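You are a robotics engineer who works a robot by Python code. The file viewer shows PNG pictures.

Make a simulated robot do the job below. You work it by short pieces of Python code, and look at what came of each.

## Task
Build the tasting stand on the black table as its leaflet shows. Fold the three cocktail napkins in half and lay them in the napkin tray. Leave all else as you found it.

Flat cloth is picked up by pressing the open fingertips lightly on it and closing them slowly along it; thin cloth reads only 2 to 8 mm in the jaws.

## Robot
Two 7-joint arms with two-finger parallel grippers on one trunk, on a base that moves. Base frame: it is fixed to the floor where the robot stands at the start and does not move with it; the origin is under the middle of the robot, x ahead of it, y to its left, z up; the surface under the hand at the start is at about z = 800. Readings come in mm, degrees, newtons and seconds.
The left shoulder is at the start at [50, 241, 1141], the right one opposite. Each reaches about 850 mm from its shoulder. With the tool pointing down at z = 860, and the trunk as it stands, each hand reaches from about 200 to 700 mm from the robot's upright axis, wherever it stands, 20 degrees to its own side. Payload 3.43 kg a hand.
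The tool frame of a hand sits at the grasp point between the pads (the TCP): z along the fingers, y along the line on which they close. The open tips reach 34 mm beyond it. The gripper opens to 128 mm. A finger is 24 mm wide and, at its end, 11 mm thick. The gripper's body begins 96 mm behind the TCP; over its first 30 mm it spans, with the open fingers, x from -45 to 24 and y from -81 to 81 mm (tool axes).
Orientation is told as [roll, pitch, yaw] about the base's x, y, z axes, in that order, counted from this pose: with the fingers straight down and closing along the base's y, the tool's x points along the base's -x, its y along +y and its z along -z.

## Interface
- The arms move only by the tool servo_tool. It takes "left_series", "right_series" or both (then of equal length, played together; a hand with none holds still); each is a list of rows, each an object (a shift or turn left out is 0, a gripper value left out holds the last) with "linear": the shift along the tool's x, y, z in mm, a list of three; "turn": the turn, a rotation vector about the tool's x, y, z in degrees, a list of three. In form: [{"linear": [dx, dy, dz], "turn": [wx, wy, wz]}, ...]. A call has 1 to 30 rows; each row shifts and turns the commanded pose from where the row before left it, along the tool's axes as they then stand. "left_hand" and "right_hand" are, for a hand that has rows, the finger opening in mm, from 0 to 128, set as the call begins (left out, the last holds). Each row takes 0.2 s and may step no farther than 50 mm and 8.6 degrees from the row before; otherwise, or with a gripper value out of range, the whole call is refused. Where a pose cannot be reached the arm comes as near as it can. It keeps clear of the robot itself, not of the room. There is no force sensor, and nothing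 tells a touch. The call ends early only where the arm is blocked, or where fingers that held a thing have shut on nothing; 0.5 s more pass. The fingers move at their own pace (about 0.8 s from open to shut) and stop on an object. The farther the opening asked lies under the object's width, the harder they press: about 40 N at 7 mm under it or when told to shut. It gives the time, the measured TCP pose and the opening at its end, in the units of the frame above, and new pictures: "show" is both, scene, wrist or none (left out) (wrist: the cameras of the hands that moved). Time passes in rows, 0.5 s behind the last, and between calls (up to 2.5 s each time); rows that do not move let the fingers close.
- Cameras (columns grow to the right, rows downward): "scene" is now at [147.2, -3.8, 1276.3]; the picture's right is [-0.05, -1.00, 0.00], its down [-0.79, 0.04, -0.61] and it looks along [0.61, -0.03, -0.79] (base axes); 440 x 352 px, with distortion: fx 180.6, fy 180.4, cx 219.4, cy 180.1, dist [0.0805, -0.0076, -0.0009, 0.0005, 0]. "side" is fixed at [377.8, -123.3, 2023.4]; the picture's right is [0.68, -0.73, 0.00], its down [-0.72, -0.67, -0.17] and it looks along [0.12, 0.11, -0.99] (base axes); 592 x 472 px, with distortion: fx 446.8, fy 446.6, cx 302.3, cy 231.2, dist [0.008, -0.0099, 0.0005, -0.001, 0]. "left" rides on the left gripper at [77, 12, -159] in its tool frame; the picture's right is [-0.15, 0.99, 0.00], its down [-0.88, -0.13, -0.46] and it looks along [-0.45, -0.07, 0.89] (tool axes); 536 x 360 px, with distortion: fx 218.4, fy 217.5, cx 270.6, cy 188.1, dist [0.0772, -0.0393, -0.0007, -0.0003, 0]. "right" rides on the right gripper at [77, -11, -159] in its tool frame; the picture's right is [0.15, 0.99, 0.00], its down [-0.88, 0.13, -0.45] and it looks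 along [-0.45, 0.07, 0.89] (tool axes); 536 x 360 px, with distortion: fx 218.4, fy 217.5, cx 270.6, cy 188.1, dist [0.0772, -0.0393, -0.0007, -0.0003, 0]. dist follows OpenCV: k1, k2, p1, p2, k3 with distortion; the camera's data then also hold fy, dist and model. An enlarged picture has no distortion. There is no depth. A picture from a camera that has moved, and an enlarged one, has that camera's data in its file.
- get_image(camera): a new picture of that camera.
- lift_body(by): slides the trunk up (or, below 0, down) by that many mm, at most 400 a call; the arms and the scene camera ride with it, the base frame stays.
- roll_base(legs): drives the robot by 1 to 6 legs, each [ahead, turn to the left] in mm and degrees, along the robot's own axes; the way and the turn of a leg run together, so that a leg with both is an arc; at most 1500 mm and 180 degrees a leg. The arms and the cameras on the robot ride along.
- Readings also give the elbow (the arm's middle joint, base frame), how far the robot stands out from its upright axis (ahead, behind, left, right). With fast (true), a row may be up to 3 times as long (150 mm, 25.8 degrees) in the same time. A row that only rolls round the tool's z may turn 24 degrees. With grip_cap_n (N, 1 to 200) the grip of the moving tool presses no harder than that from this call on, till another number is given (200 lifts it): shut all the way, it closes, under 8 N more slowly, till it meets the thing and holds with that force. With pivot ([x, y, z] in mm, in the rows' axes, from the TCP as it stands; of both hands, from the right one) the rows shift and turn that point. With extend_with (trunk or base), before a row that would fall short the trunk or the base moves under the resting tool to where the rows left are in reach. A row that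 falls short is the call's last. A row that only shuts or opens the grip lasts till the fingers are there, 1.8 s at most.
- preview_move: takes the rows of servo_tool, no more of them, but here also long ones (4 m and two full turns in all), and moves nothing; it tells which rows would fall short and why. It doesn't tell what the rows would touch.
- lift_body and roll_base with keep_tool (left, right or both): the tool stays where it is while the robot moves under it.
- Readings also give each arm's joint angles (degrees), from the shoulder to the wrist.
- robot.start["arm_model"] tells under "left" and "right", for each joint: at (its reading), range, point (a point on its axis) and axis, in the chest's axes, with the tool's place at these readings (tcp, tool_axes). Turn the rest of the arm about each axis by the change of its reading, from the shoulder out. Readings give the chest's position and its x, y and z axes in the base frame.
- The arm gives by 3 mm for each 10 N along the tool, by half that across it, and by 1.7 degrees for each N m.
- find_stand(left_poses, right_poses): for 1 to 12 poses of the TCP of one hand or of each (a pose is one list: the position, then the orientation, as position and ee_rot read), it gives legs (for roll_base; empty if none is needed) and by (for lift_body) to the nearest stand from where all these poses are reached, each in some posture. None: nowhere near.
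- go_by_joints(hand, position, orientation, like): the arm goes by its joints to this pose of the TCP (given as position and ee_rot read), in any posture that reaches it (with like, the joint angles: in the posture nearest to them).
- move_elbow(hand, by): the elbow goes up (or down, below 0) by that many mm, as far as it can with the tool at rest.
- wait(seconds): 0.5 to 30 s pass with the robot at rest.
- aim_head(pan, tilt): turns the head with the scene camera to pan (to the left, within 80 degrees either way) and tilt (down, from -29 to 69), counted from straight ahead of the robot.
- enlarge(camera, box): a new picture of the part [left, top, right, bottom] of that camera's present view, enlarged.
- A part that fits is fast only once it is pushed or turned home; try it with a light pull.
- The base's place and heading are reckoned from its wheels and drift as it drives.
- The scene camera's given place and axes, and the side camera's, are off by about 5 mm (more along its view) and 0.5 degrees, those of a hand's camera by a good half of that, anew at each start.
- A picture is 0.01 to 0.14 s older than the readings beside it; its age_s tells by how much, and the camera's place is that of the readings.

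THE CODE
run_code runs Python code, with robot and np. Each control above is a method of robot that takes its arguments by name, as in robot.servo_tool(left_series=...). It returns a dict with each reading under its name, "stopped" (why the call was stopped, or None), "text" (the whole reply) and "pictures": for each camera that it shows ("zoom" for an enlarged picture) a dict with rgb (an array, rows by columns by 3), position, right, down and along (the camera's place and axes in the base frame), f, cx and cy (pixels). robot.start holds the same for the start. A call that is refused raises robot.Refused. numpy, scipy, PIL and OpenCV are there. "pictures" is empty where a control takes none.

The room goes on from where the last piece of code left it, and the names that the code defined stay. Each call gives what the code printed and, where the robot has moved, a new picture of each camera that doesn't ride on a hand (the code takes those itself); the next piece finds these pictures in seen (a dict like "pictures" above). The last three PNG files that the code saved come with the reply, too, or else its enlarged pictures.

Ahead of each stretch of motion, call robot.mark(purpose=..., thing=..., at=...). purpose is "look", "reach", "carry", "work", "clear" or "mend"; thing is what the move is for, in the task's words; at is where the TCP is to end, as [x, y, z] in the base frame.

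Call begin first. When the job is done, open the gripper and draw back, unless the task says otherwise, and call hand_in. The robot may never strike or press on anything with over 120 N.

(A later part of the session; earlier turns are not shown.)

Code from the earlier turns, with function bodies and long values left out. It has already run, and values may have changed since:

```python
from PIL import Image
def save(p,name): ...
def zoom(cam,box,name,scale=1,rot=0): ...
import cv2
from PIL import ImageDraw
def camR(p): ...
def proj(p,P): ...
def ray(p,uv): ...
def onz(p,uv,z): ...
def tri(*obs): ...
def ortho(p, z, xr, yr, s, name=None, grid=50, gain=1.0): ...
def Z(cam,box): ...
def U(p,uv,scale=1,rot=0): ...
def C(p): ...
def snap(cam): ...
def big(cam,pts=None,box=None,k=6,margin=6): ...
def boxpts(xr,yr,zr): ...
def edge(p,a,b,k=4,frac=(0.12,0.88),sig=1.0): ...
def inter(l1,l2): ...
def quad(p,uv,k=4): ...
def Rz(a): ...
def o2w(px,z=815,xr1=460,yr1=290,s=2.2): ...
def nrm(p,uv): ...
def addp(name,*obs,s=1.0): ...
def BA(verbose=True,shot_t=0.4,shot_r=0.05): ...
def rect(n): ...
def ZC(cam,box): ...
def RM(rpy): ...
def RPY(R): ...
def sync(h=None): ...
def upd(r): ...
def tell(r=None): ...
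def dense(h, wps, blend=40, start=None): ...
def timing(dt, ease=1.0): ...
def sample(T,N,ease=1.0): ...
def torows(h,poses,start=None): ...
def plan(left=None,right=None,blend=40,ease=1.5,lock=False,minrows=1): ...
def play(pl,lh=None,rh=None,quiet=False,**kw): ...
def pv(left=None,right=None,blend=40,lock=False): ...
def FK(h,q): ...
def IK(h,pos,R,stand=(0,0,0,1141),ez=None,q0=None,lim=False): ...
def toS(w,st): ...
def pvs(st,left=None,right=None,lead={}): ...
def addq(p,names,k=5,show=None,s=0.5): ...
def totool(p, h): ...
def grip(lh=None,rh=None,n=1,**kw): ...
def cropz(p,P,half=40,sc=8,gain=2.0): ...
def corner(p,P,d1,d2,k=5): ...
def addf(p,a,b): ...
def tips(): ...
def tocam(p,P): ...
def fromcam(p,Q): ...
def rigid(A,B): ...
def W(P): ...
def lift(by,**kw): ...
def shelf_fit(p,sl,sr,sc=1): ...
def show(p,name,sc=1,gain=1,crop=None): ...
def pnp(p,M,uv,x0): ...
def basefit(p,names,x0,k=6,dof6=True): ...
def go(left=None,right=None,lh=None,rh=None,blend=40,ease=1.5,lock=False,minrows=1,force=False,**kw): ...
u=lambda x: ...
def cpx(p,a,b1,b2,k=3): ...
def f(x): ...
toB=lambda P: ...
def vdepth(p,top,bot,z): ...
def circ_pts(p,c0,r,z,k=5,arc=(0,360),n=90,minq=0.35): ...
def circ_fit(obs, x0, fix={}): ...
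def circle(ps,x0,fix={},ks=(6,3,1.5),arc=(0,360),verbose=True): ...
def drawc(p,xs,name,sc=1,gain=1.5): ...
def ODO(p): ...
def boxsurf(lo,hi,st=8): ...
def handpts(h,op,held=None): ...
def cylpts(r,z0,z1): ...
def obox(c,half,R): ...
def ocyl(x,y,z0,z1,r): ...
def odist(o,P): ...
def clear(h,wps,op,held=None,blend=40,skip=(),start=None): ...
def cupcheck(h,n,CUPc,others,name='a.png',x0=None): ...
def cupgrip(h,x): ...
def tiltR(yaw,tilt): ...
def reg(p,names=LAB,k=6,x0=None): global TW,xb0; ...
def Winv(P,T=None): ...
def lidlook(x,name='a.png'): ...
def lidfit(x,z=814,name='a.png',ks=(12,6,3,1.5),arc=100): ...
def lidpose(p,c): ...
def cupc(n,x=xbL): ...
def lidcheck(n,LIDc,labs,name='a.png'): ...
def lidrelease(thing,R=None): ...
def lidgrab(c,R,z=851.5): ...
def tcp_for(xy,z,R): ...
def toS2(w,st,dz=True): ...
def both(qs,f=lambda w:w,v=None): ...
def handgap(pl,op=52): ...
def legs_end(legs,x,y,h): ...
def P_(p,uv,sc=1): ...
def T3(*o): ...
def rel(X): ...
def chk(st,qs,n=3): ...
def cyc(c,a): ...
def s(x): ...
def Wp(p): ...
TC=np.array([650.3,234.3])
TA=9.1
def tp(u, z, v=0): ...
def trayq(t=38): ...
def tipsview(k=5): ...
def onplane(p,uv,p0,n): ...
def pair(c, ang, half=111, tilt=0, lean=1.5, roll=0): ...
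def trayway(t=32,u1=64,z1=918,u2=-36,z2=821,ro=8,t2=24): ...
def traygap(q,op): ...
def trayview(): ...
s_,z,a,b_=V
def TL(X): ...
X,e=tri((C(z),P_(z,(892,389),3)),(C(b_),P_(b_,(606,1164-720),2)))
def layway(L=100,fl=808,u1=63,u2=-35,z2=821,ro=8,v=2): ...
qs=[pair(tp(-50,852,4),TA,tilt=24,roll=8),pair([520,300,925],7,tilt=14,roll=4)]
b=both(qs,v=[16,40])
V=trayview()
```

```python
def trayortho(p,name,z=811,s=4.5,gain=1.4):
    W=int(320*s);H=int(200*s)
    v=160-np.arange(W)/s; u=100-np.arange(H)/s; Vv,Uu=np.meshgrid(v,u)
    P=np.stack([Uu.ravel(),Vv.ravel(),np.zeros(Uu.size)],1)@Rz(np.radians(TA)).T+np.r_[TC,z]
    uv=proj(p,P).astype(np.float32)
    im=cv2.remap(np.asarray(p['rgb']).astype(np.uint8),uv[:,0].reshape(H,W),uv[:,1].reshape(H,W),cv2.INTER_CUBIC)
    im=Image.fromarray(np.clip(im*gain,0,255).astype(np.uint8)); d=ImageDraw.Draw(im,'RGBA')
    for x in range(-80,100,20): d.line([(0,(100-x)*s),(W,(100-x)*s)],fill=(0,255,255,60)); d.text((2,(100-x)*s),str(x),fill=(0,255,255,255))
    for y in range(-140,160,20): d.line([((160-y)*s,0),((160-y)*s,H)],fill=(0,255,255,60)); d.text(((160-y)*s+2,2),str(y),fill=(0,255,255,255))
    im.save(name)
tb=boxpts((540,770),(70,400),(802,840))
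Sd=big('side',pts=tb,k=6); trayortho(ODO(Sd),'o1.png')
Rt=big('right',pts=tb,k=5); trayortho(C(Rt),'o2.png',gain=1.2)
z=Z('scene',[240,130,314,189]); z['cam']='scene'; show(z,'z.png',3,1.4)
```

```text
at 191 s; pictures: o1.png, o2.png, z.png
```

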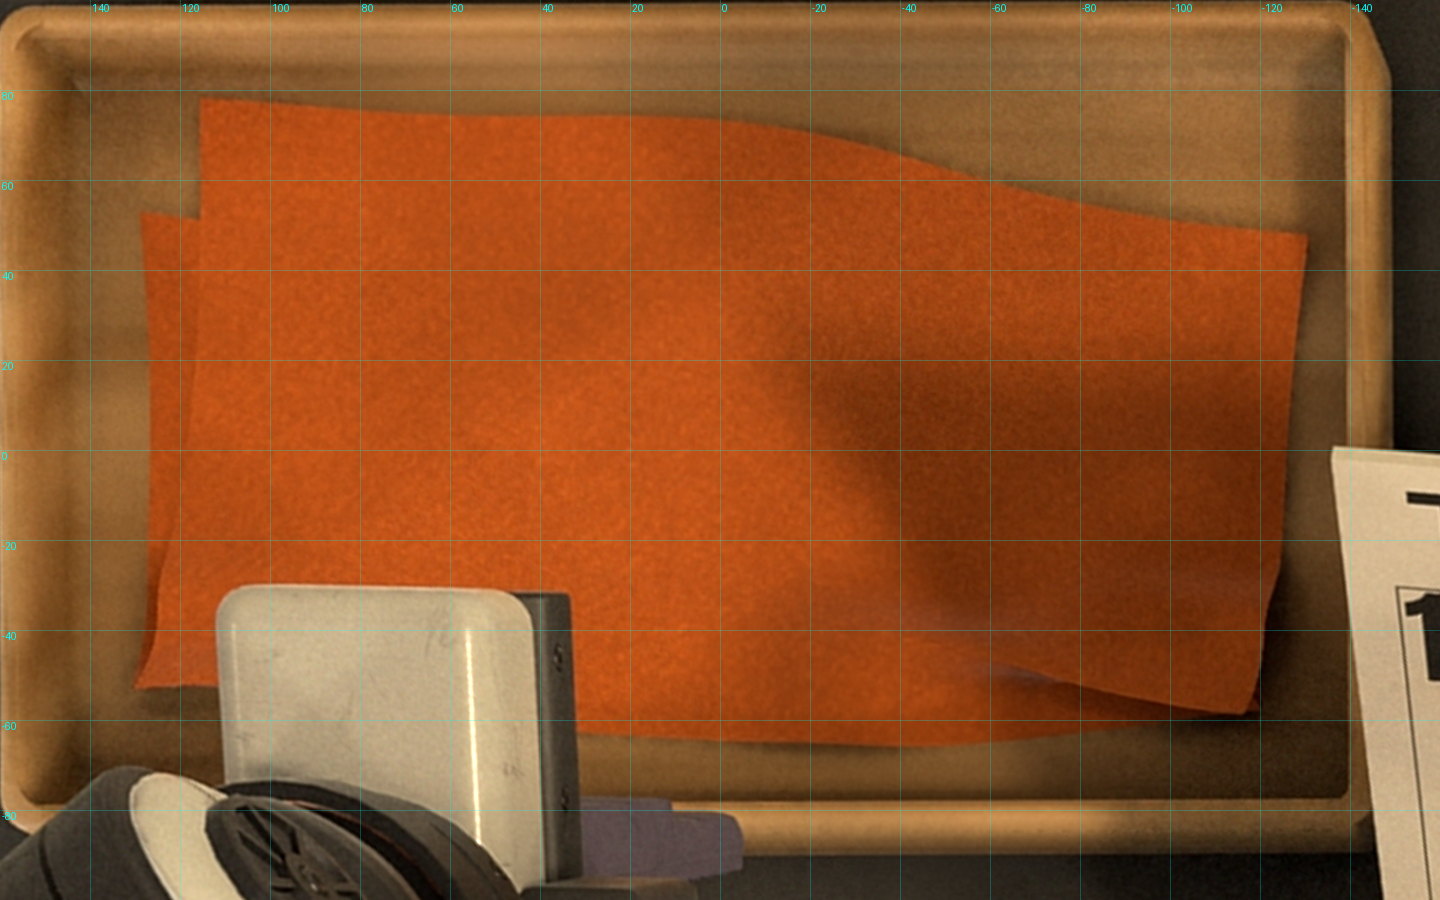

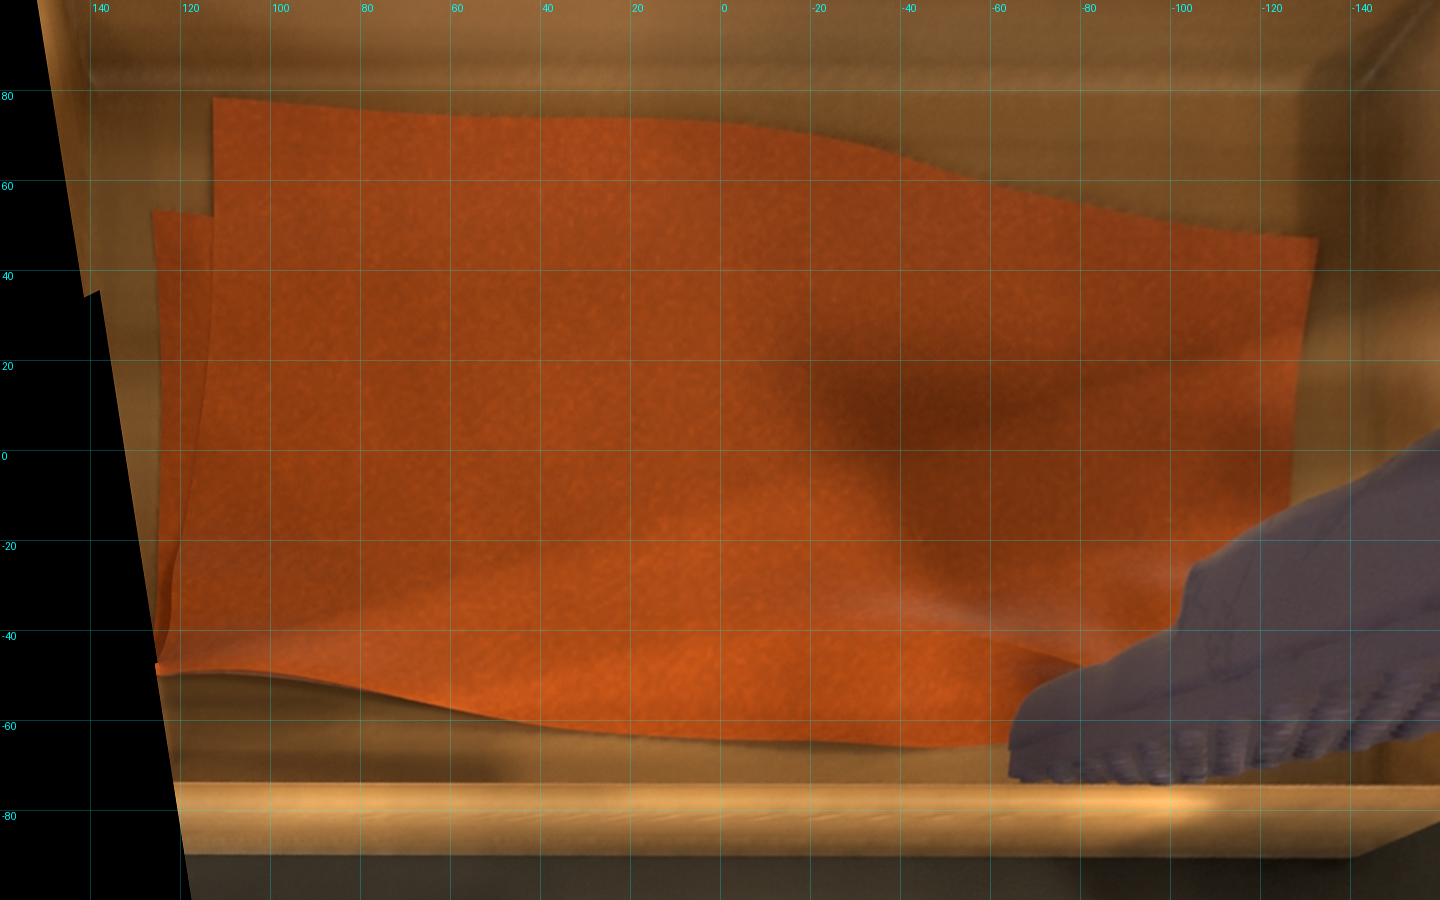

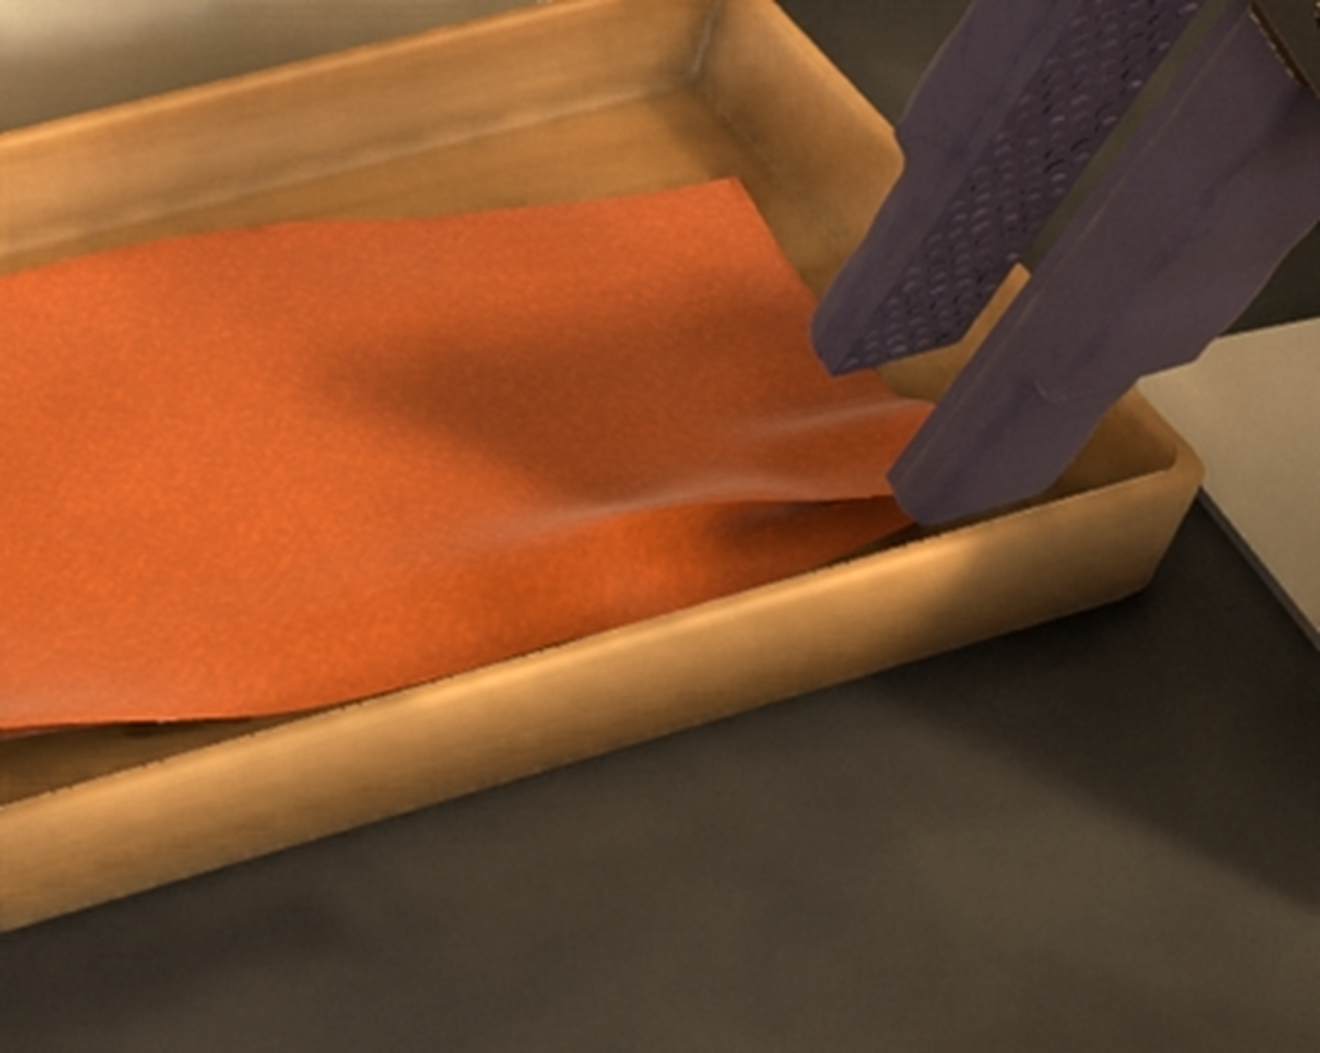

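```python
def enh(name,out,sig=4):
    a=np.asarray(Image.open(name).convert('RGB')).astype(np.float32); g=cv2.GaussianBlur(a[...,0],(0,0),sig)
    m=(a[...,0]>1.9*a[...,1]); lo,hi=np.percentile(g[m],[3,99])
    Image.fromarray(cv2.applyColorMap((np.clip((g-lo)/(hi-lo),0,1)*255).astype(np.uint8),cv2.COLORMAP_TURBO)[...,::-1]).save(out)
Lt=big('left',pts=tb,k=5); show(Lt,'Lt.png',1.6,1.2)
show(Rt,'Rt.png',1.4,1.3)
trayortho(C(Rt),'o2.png',gain=1.2); enh('o2.png','e2.png',5)
```

```text
at 191 s; pictures: Rt.png, o2.png, e2.png
```

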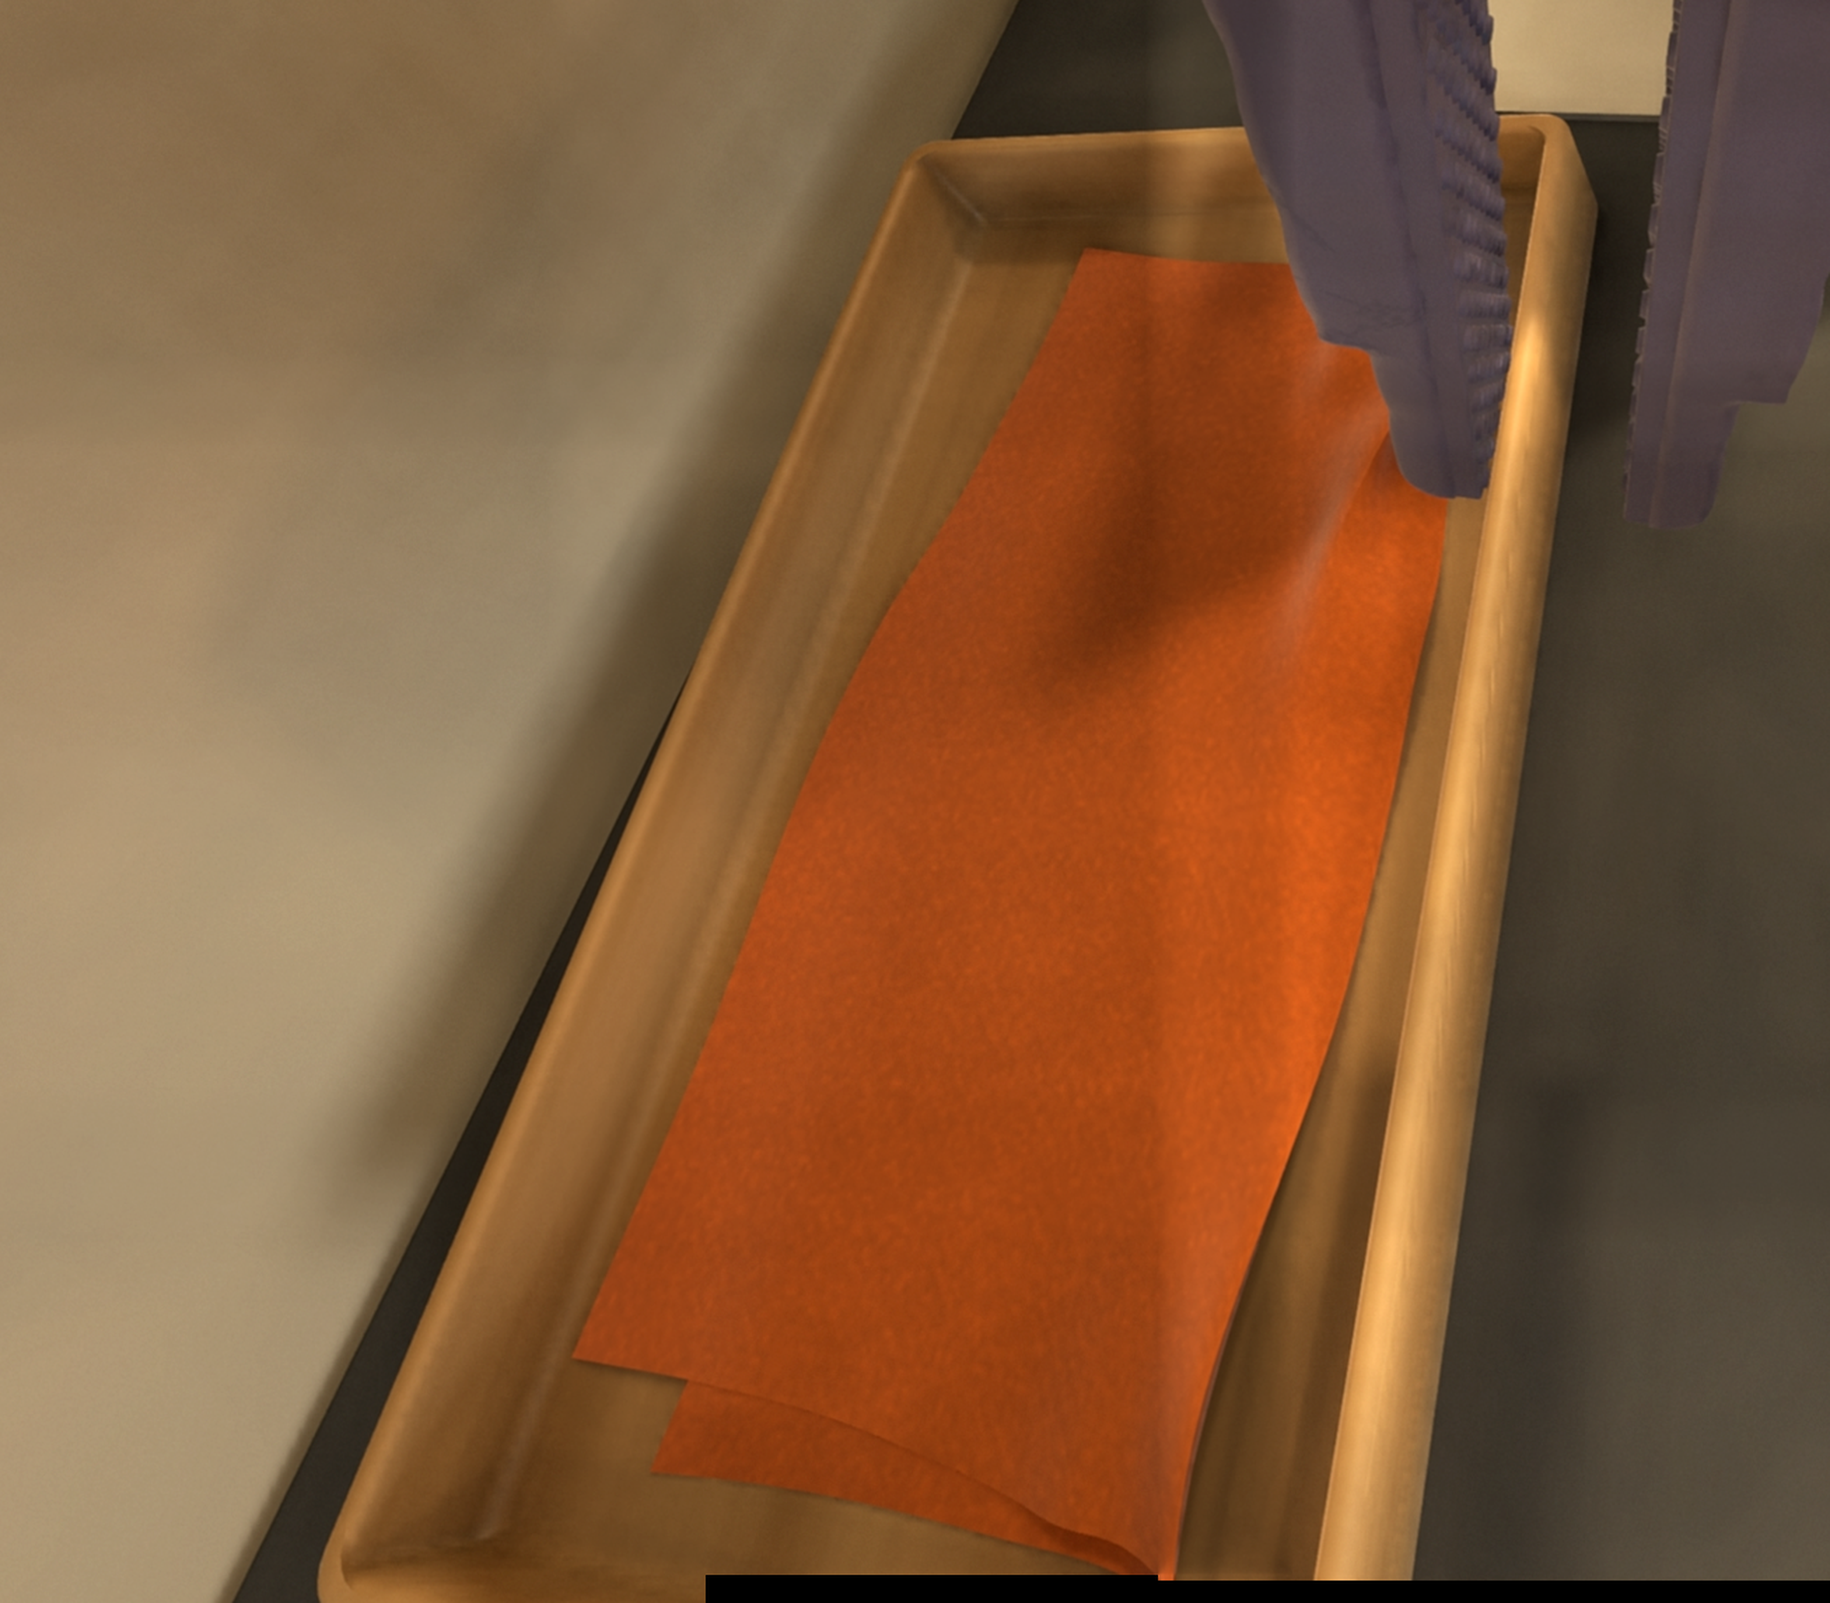

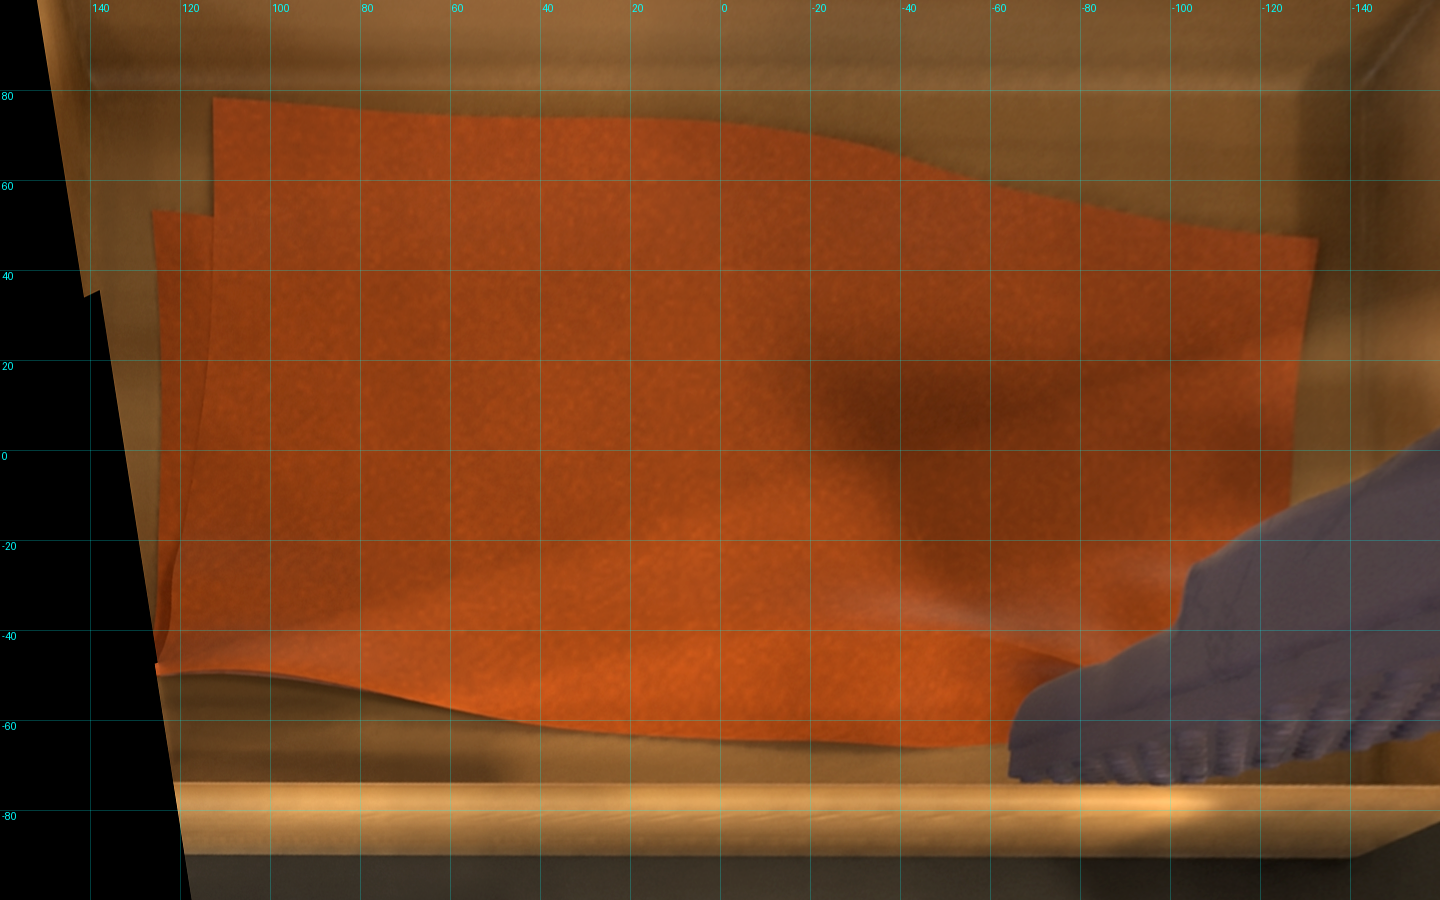

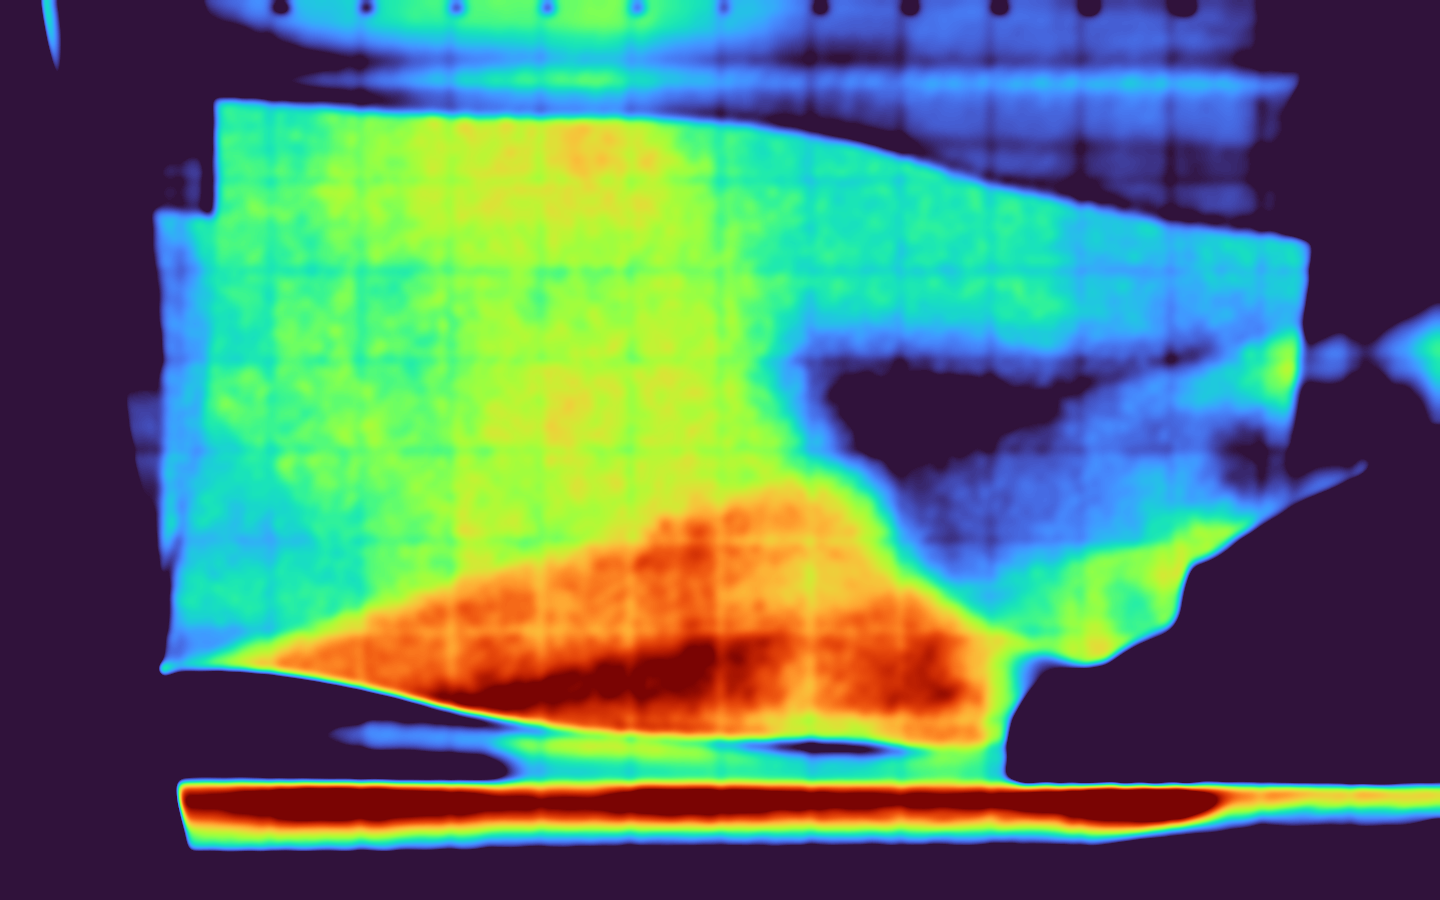

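```python
wb=boxpts((195,470),(595,875),(802,805))
Bs=big('scene',box=[0,150,175,352],k=5); _=ortho(C(Bs),802.5,(180,500),(580,900),4,'o1.png',20,1.2)
Sd=big('side',pts=wb,k=6); _=ortho(ODO(Sd),802.5,(180,500),(580,900),4,'o2.png',20,1.2)
```

```text
at 191 s; pictures: o1.png, o2.png
```

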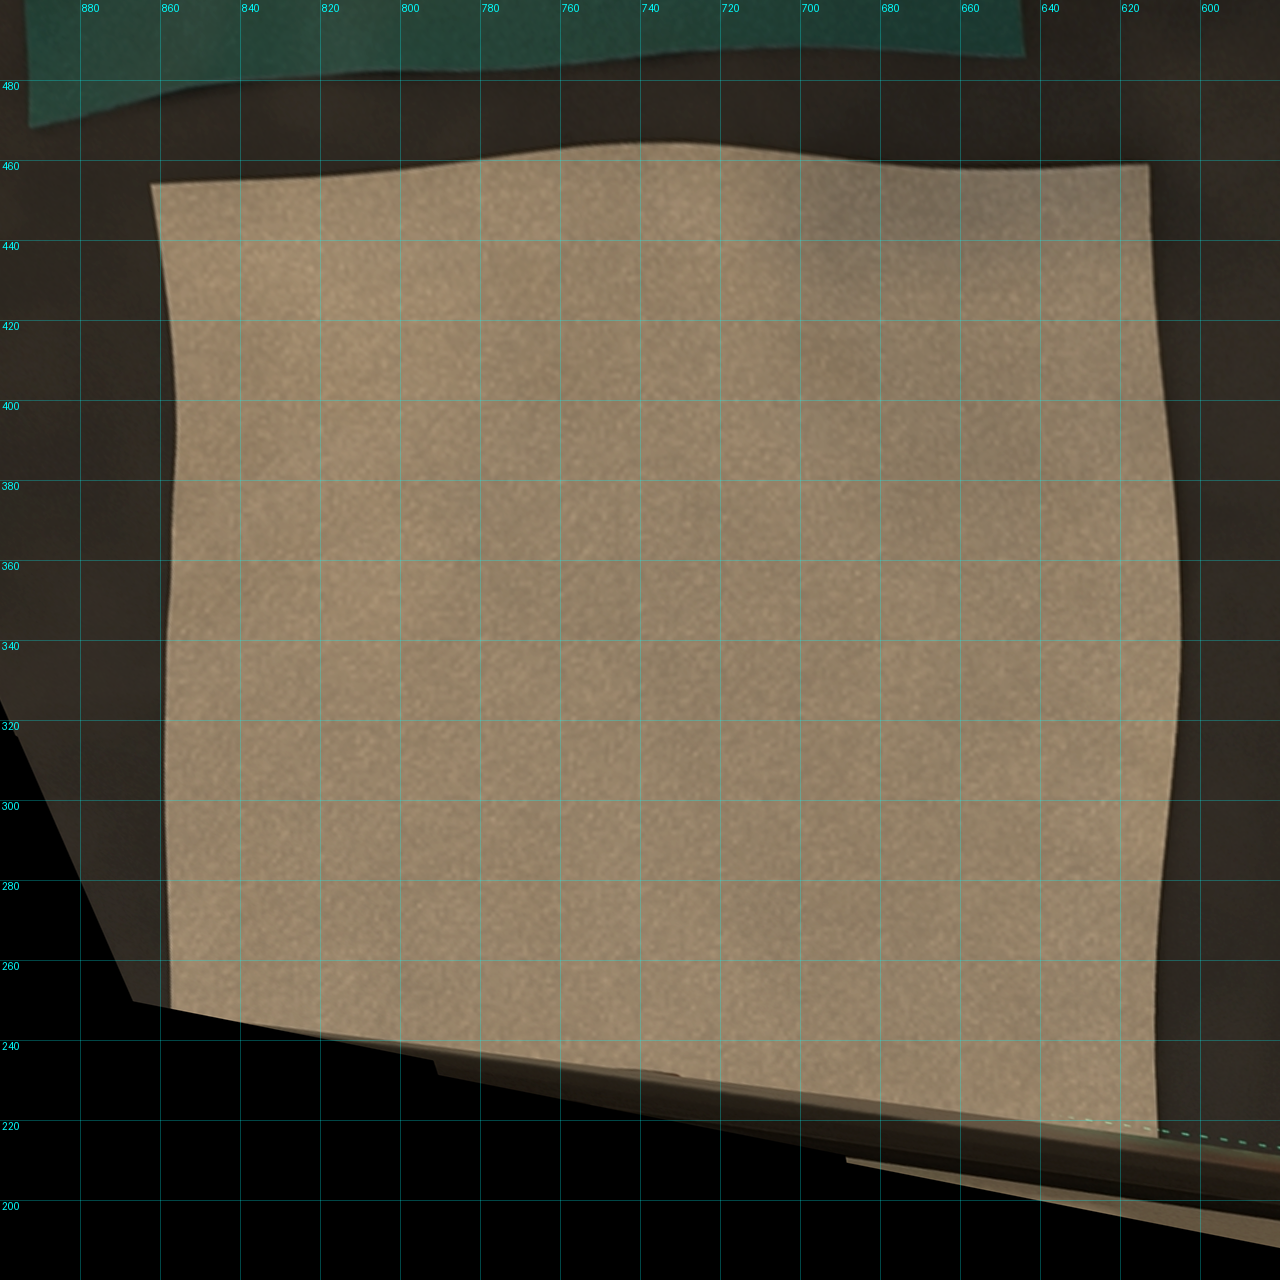

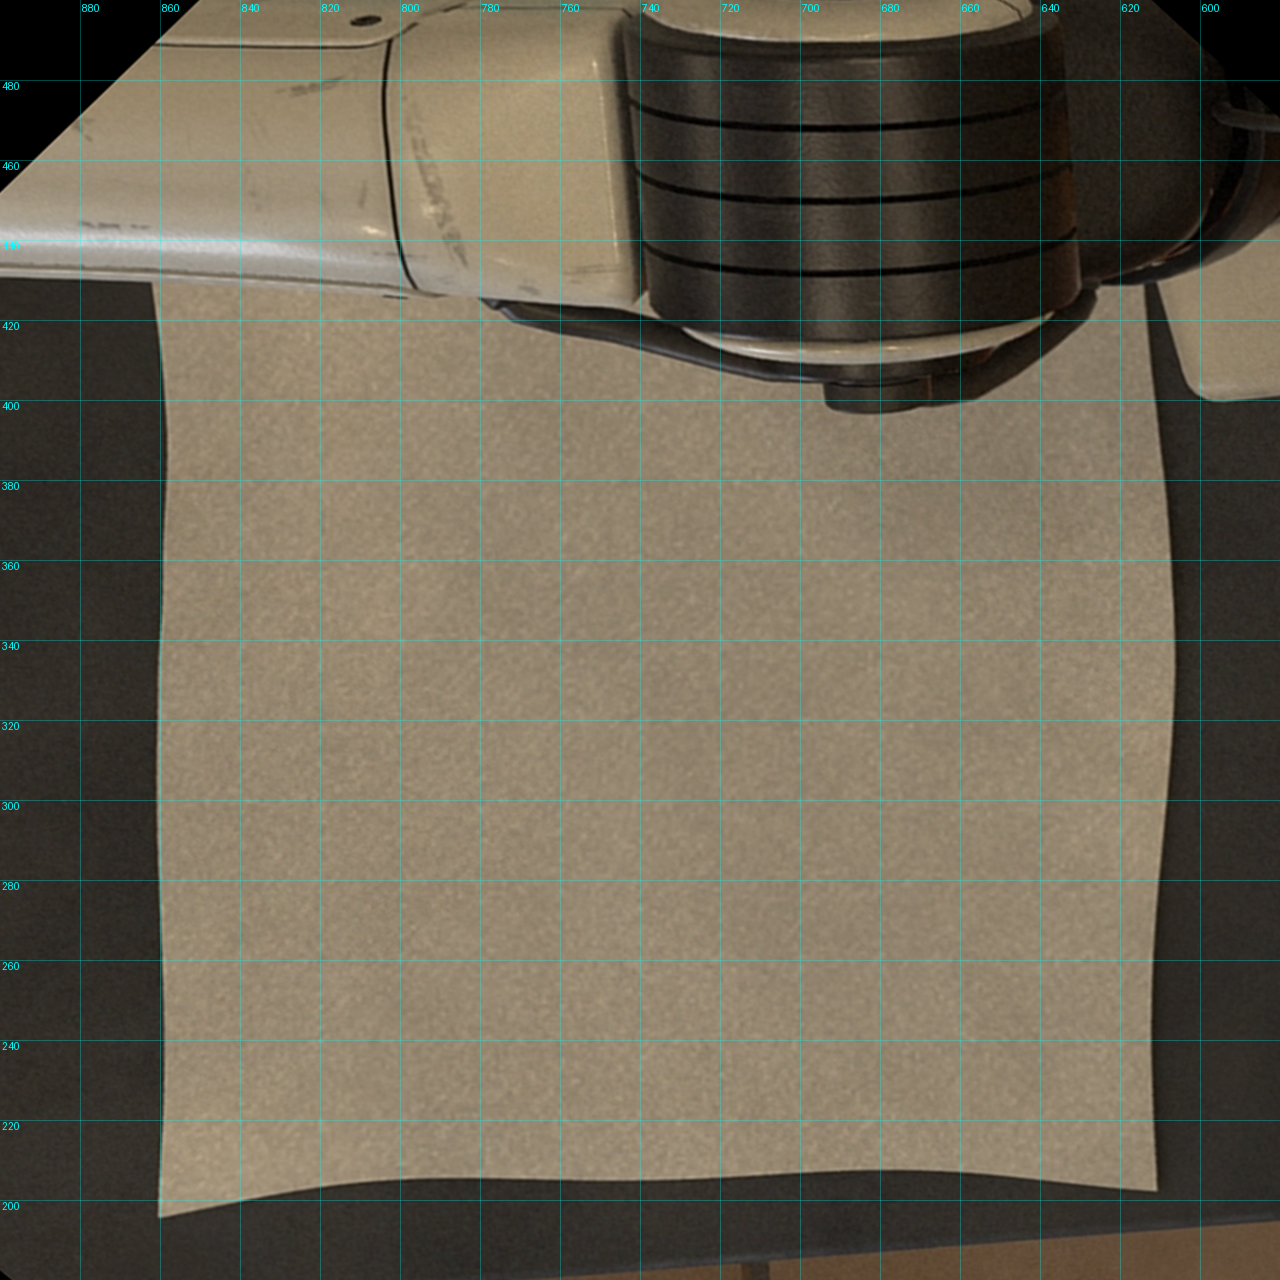

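```python
WC=(335,734); WA=1.0; HF=104
def pw(c,ang,**k):
    k.setdefault('half',HF); k.setdefault('lean',3.5); return pair(c,ang,**k)
ap=[pw([400,600,915],3,tilt=4),pw([WC[0]+6,WC[1]-6,845],WA,roll=-1),pw([*WC,815],WA,roll=-1),pw([*WC,800.3],WA,roll=-1)]
up=[pw([*WC,830],WA,roll=-1),pw([WC[0]+22,WC[1],945],WA,roll=-1)]
ca=[pw([500,470,965],5,tilt=12,roll=3),pw([590,265,965],8,tilt=22,roll=6),pw(tp(54,958),TA,tilt=32,roll=8),pw(tp(62,935),TA,tilt=32,roll=8),pw(tp(-36,827),TA,tilt=24,roll=8)]
_=pv(**both(ap),lock=True); _=pv(**both(ap+up),lock=True,blend=5); _=pv(**both(ap+up+ca),lock=True,blend=5)
print(handgap(plan(**both(ap+up+ca),lock=True),46))
b=both(ap+up+ca)
for h in b: clear(h,b[h],46,skip=('table','tray'))
```

```text
13 rows: every row is in reach
17 rows: every row is in reach
34 rows: every row is in reach
30.6
left clearance {}
right clearance {'leaflet': (28.2, 11.0), 'wall': (28.7, 9.85)}
at 191 s; pictures: scene, side
```

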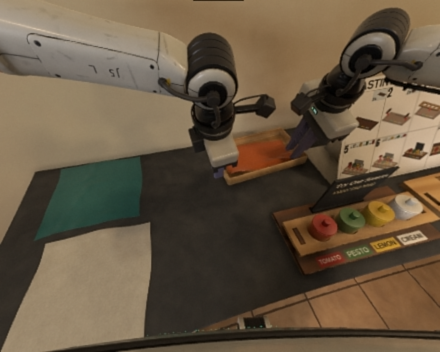

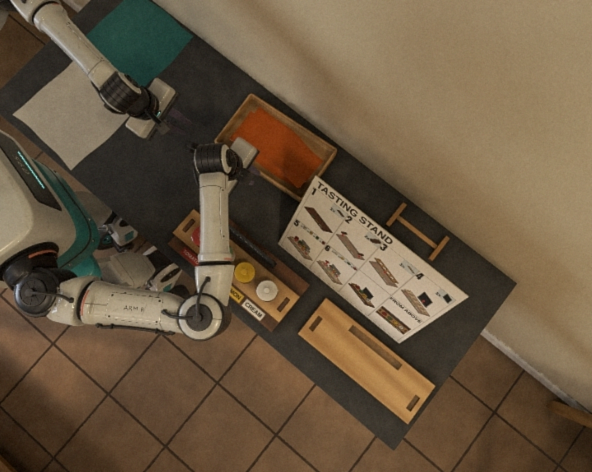

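```python
robot.mark(purpose='reach',thing='white cocktail napkin',at=[333,840,836])
r=go(**both(ap,v=[46,46,22,7]),lock=True,blend=[80,20,4],lh=46,rh=46)
Lq=big('left',box=[0,0,536,360],k=2); Rq=big('right',box=[0,0,536,360],k=2)
a=ortho(C(Lq),802.5,(180,500),(720,900),4,None,20,1.2); b=ortho(C(Rq),802.5,(180,500),(580,760),4,None,20,1.2)
im=Image.fromarray(np.hstack([a,b])); d=ImageDraw.Draw(im,'RGBA')
for x in range(180,500,20): d.line([(0,(500-x)*4),(1440,(500-x)*4)],fill=(0,255,255,70)); d.text((2,(500-x)*4),str(x),fill=(0,255,255,255))
im.save('o1.png')
```

```text
t 194.5 stopped None chest [49.0, 490.4, 1151.6] base [50.4, 487.7, -8.1]
  left [332.5, 839.6, 835.8] [-0.1, 2.6, 91.0] open 46.2 err [-0.7  0.1  1.5] elb [95.0, 1029.0, 1119.0] q [104.8, 109.2, -122.3, 139.2, -105.2, 80.2, -48.6]
  right [336.6, 627.4, 836.2] [0.1, 4.5, -88.9] open 45.6 err [-0.3  0.1  2. ] elb [365.0, 313.0, 1112.0] q [82.9, -17.0, -99.5, 89.4, -97.4, 78.1, 8.3]
at 195 s; pictures: scene, side, o1.png
```

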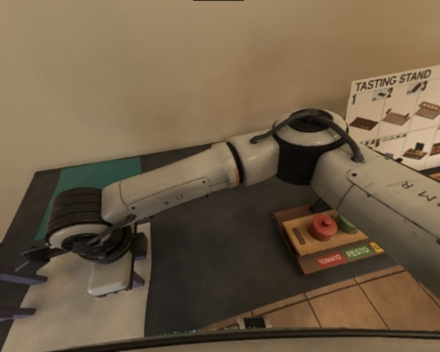

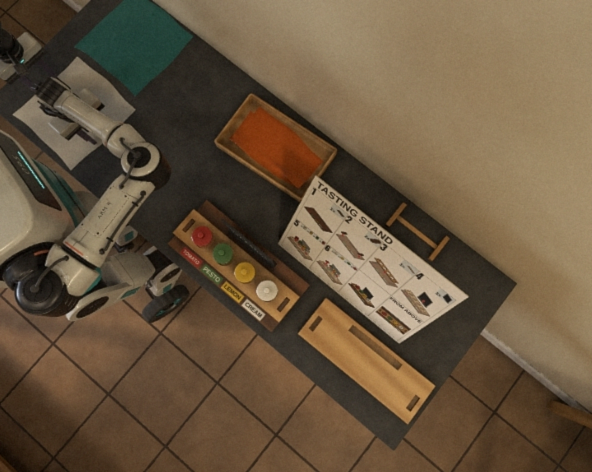

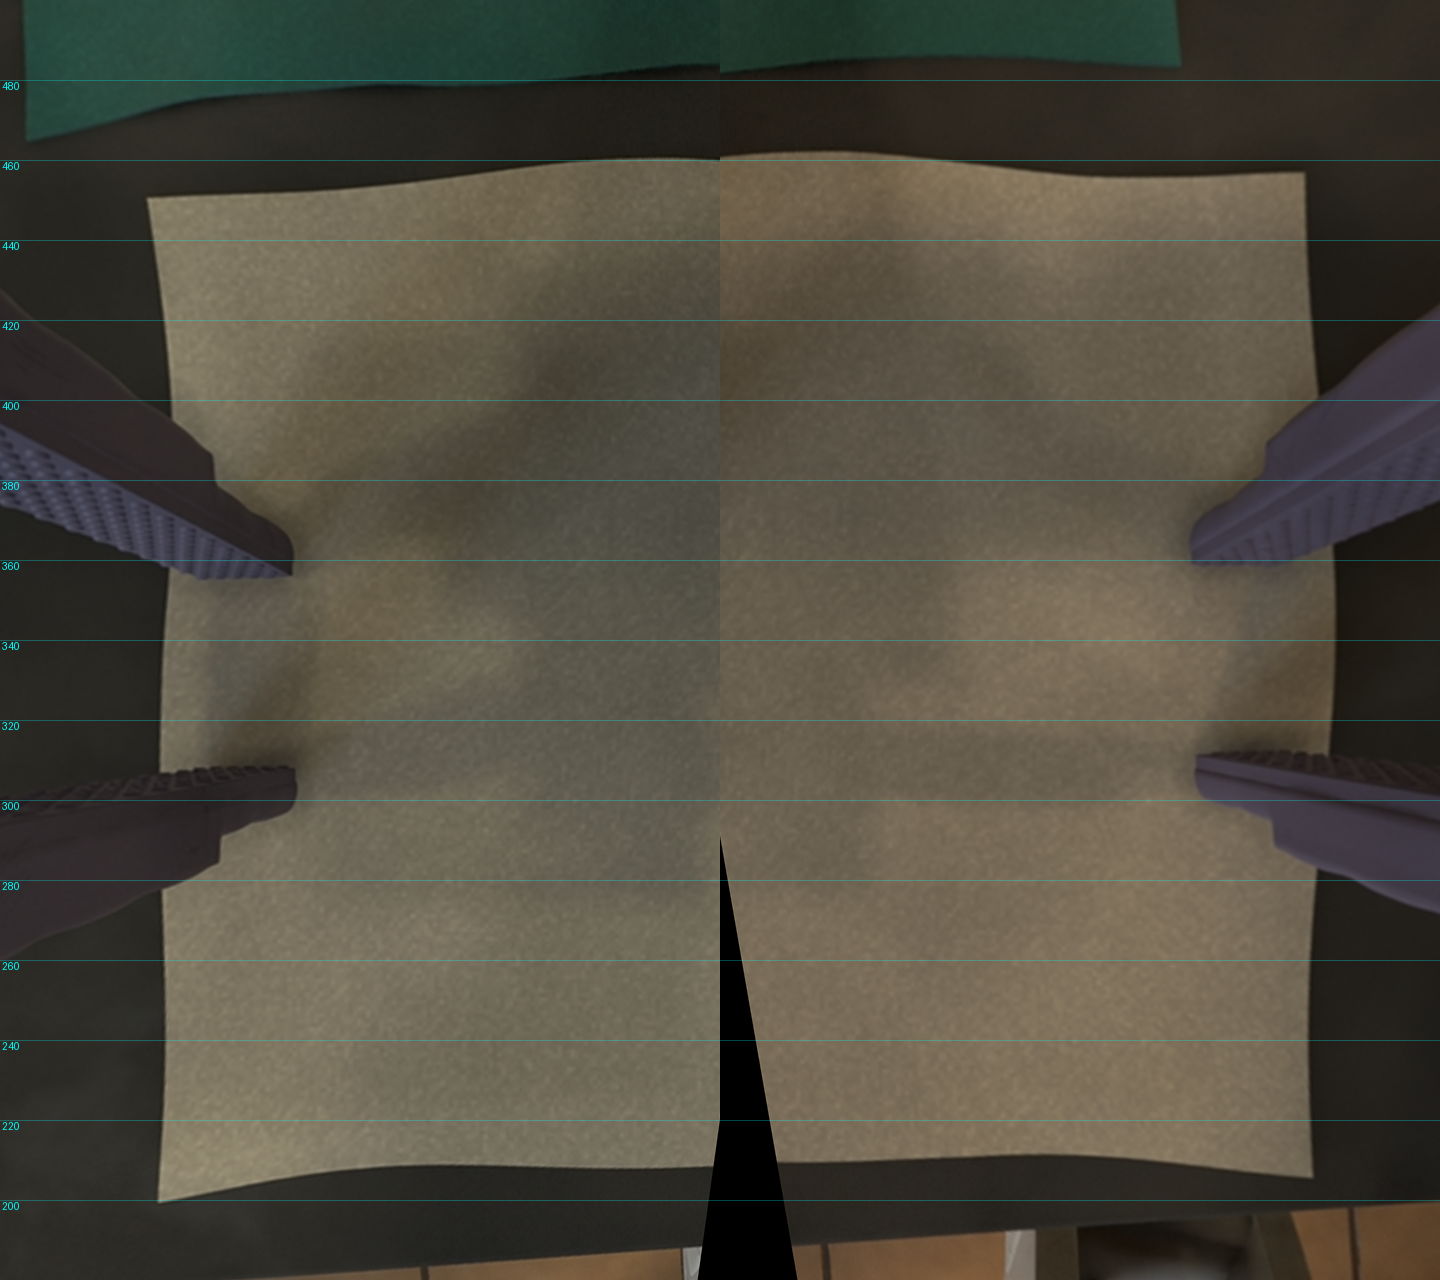

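```python
r=grip(lh=0,rh=0,grip_cap_n=7.5)
def pinchview(xr,yl,yr_):
    Lq=big('left',box=[0,0,536,360],k=3); Rq=big('right',box=[0,0,536,360],k=3)
    a=ortho(C(Lq),802.5,xr,yl,4,None,20,1.2); b=ortho(C(Rq),802.5,xr,yr_,4,None,20,1.2)
    im=Image.fromarray(np.clip(np.hstack([a,b])*1.4,0,255).astype(np.uint8)); d=ImageDraw.Draw(im,'RGBA')
    for x in range(xr[0],xr[1],20): d.line([(0,(xr[1]-x)*4),(im.width,(xr[1]-x)*4)],fill=(0,255,255,70)); d.text((2,(xr[1]-x)*4),str(x),fill=(0,255,255,255))
    im.save('o1.png')
Lq,Rq=tipsview(); pinchview((180,500),(720,900),(580,760))
```

```text
t 198.1 stopped None chest [48.9, 490.3, 1150.3] base [50.3, 487.7, -8.1]
  left [333.2, 839.0, 835.7] [-0.1, 2.5, 90.9] open 1.8 err [ 0.  -0.5  1.4] elb [96.0, 1029.0, 1117.0] q [105.6, 109.2, -122.7, 139.3, -105.1, 80.6, -48.6]
  right [337.3, 627.7, 836.4] [0.1, 4.6, -89.1] open 2.1 err [0.4 0.4 2.2] elb [366.0, 312.0, 1112.0] q [83.0, -17.0, -99.3, 89.4, -97.4, 78.2, 8.4]
at 198 s; pictures: scene, side, left.png, right.png, o1.png
```

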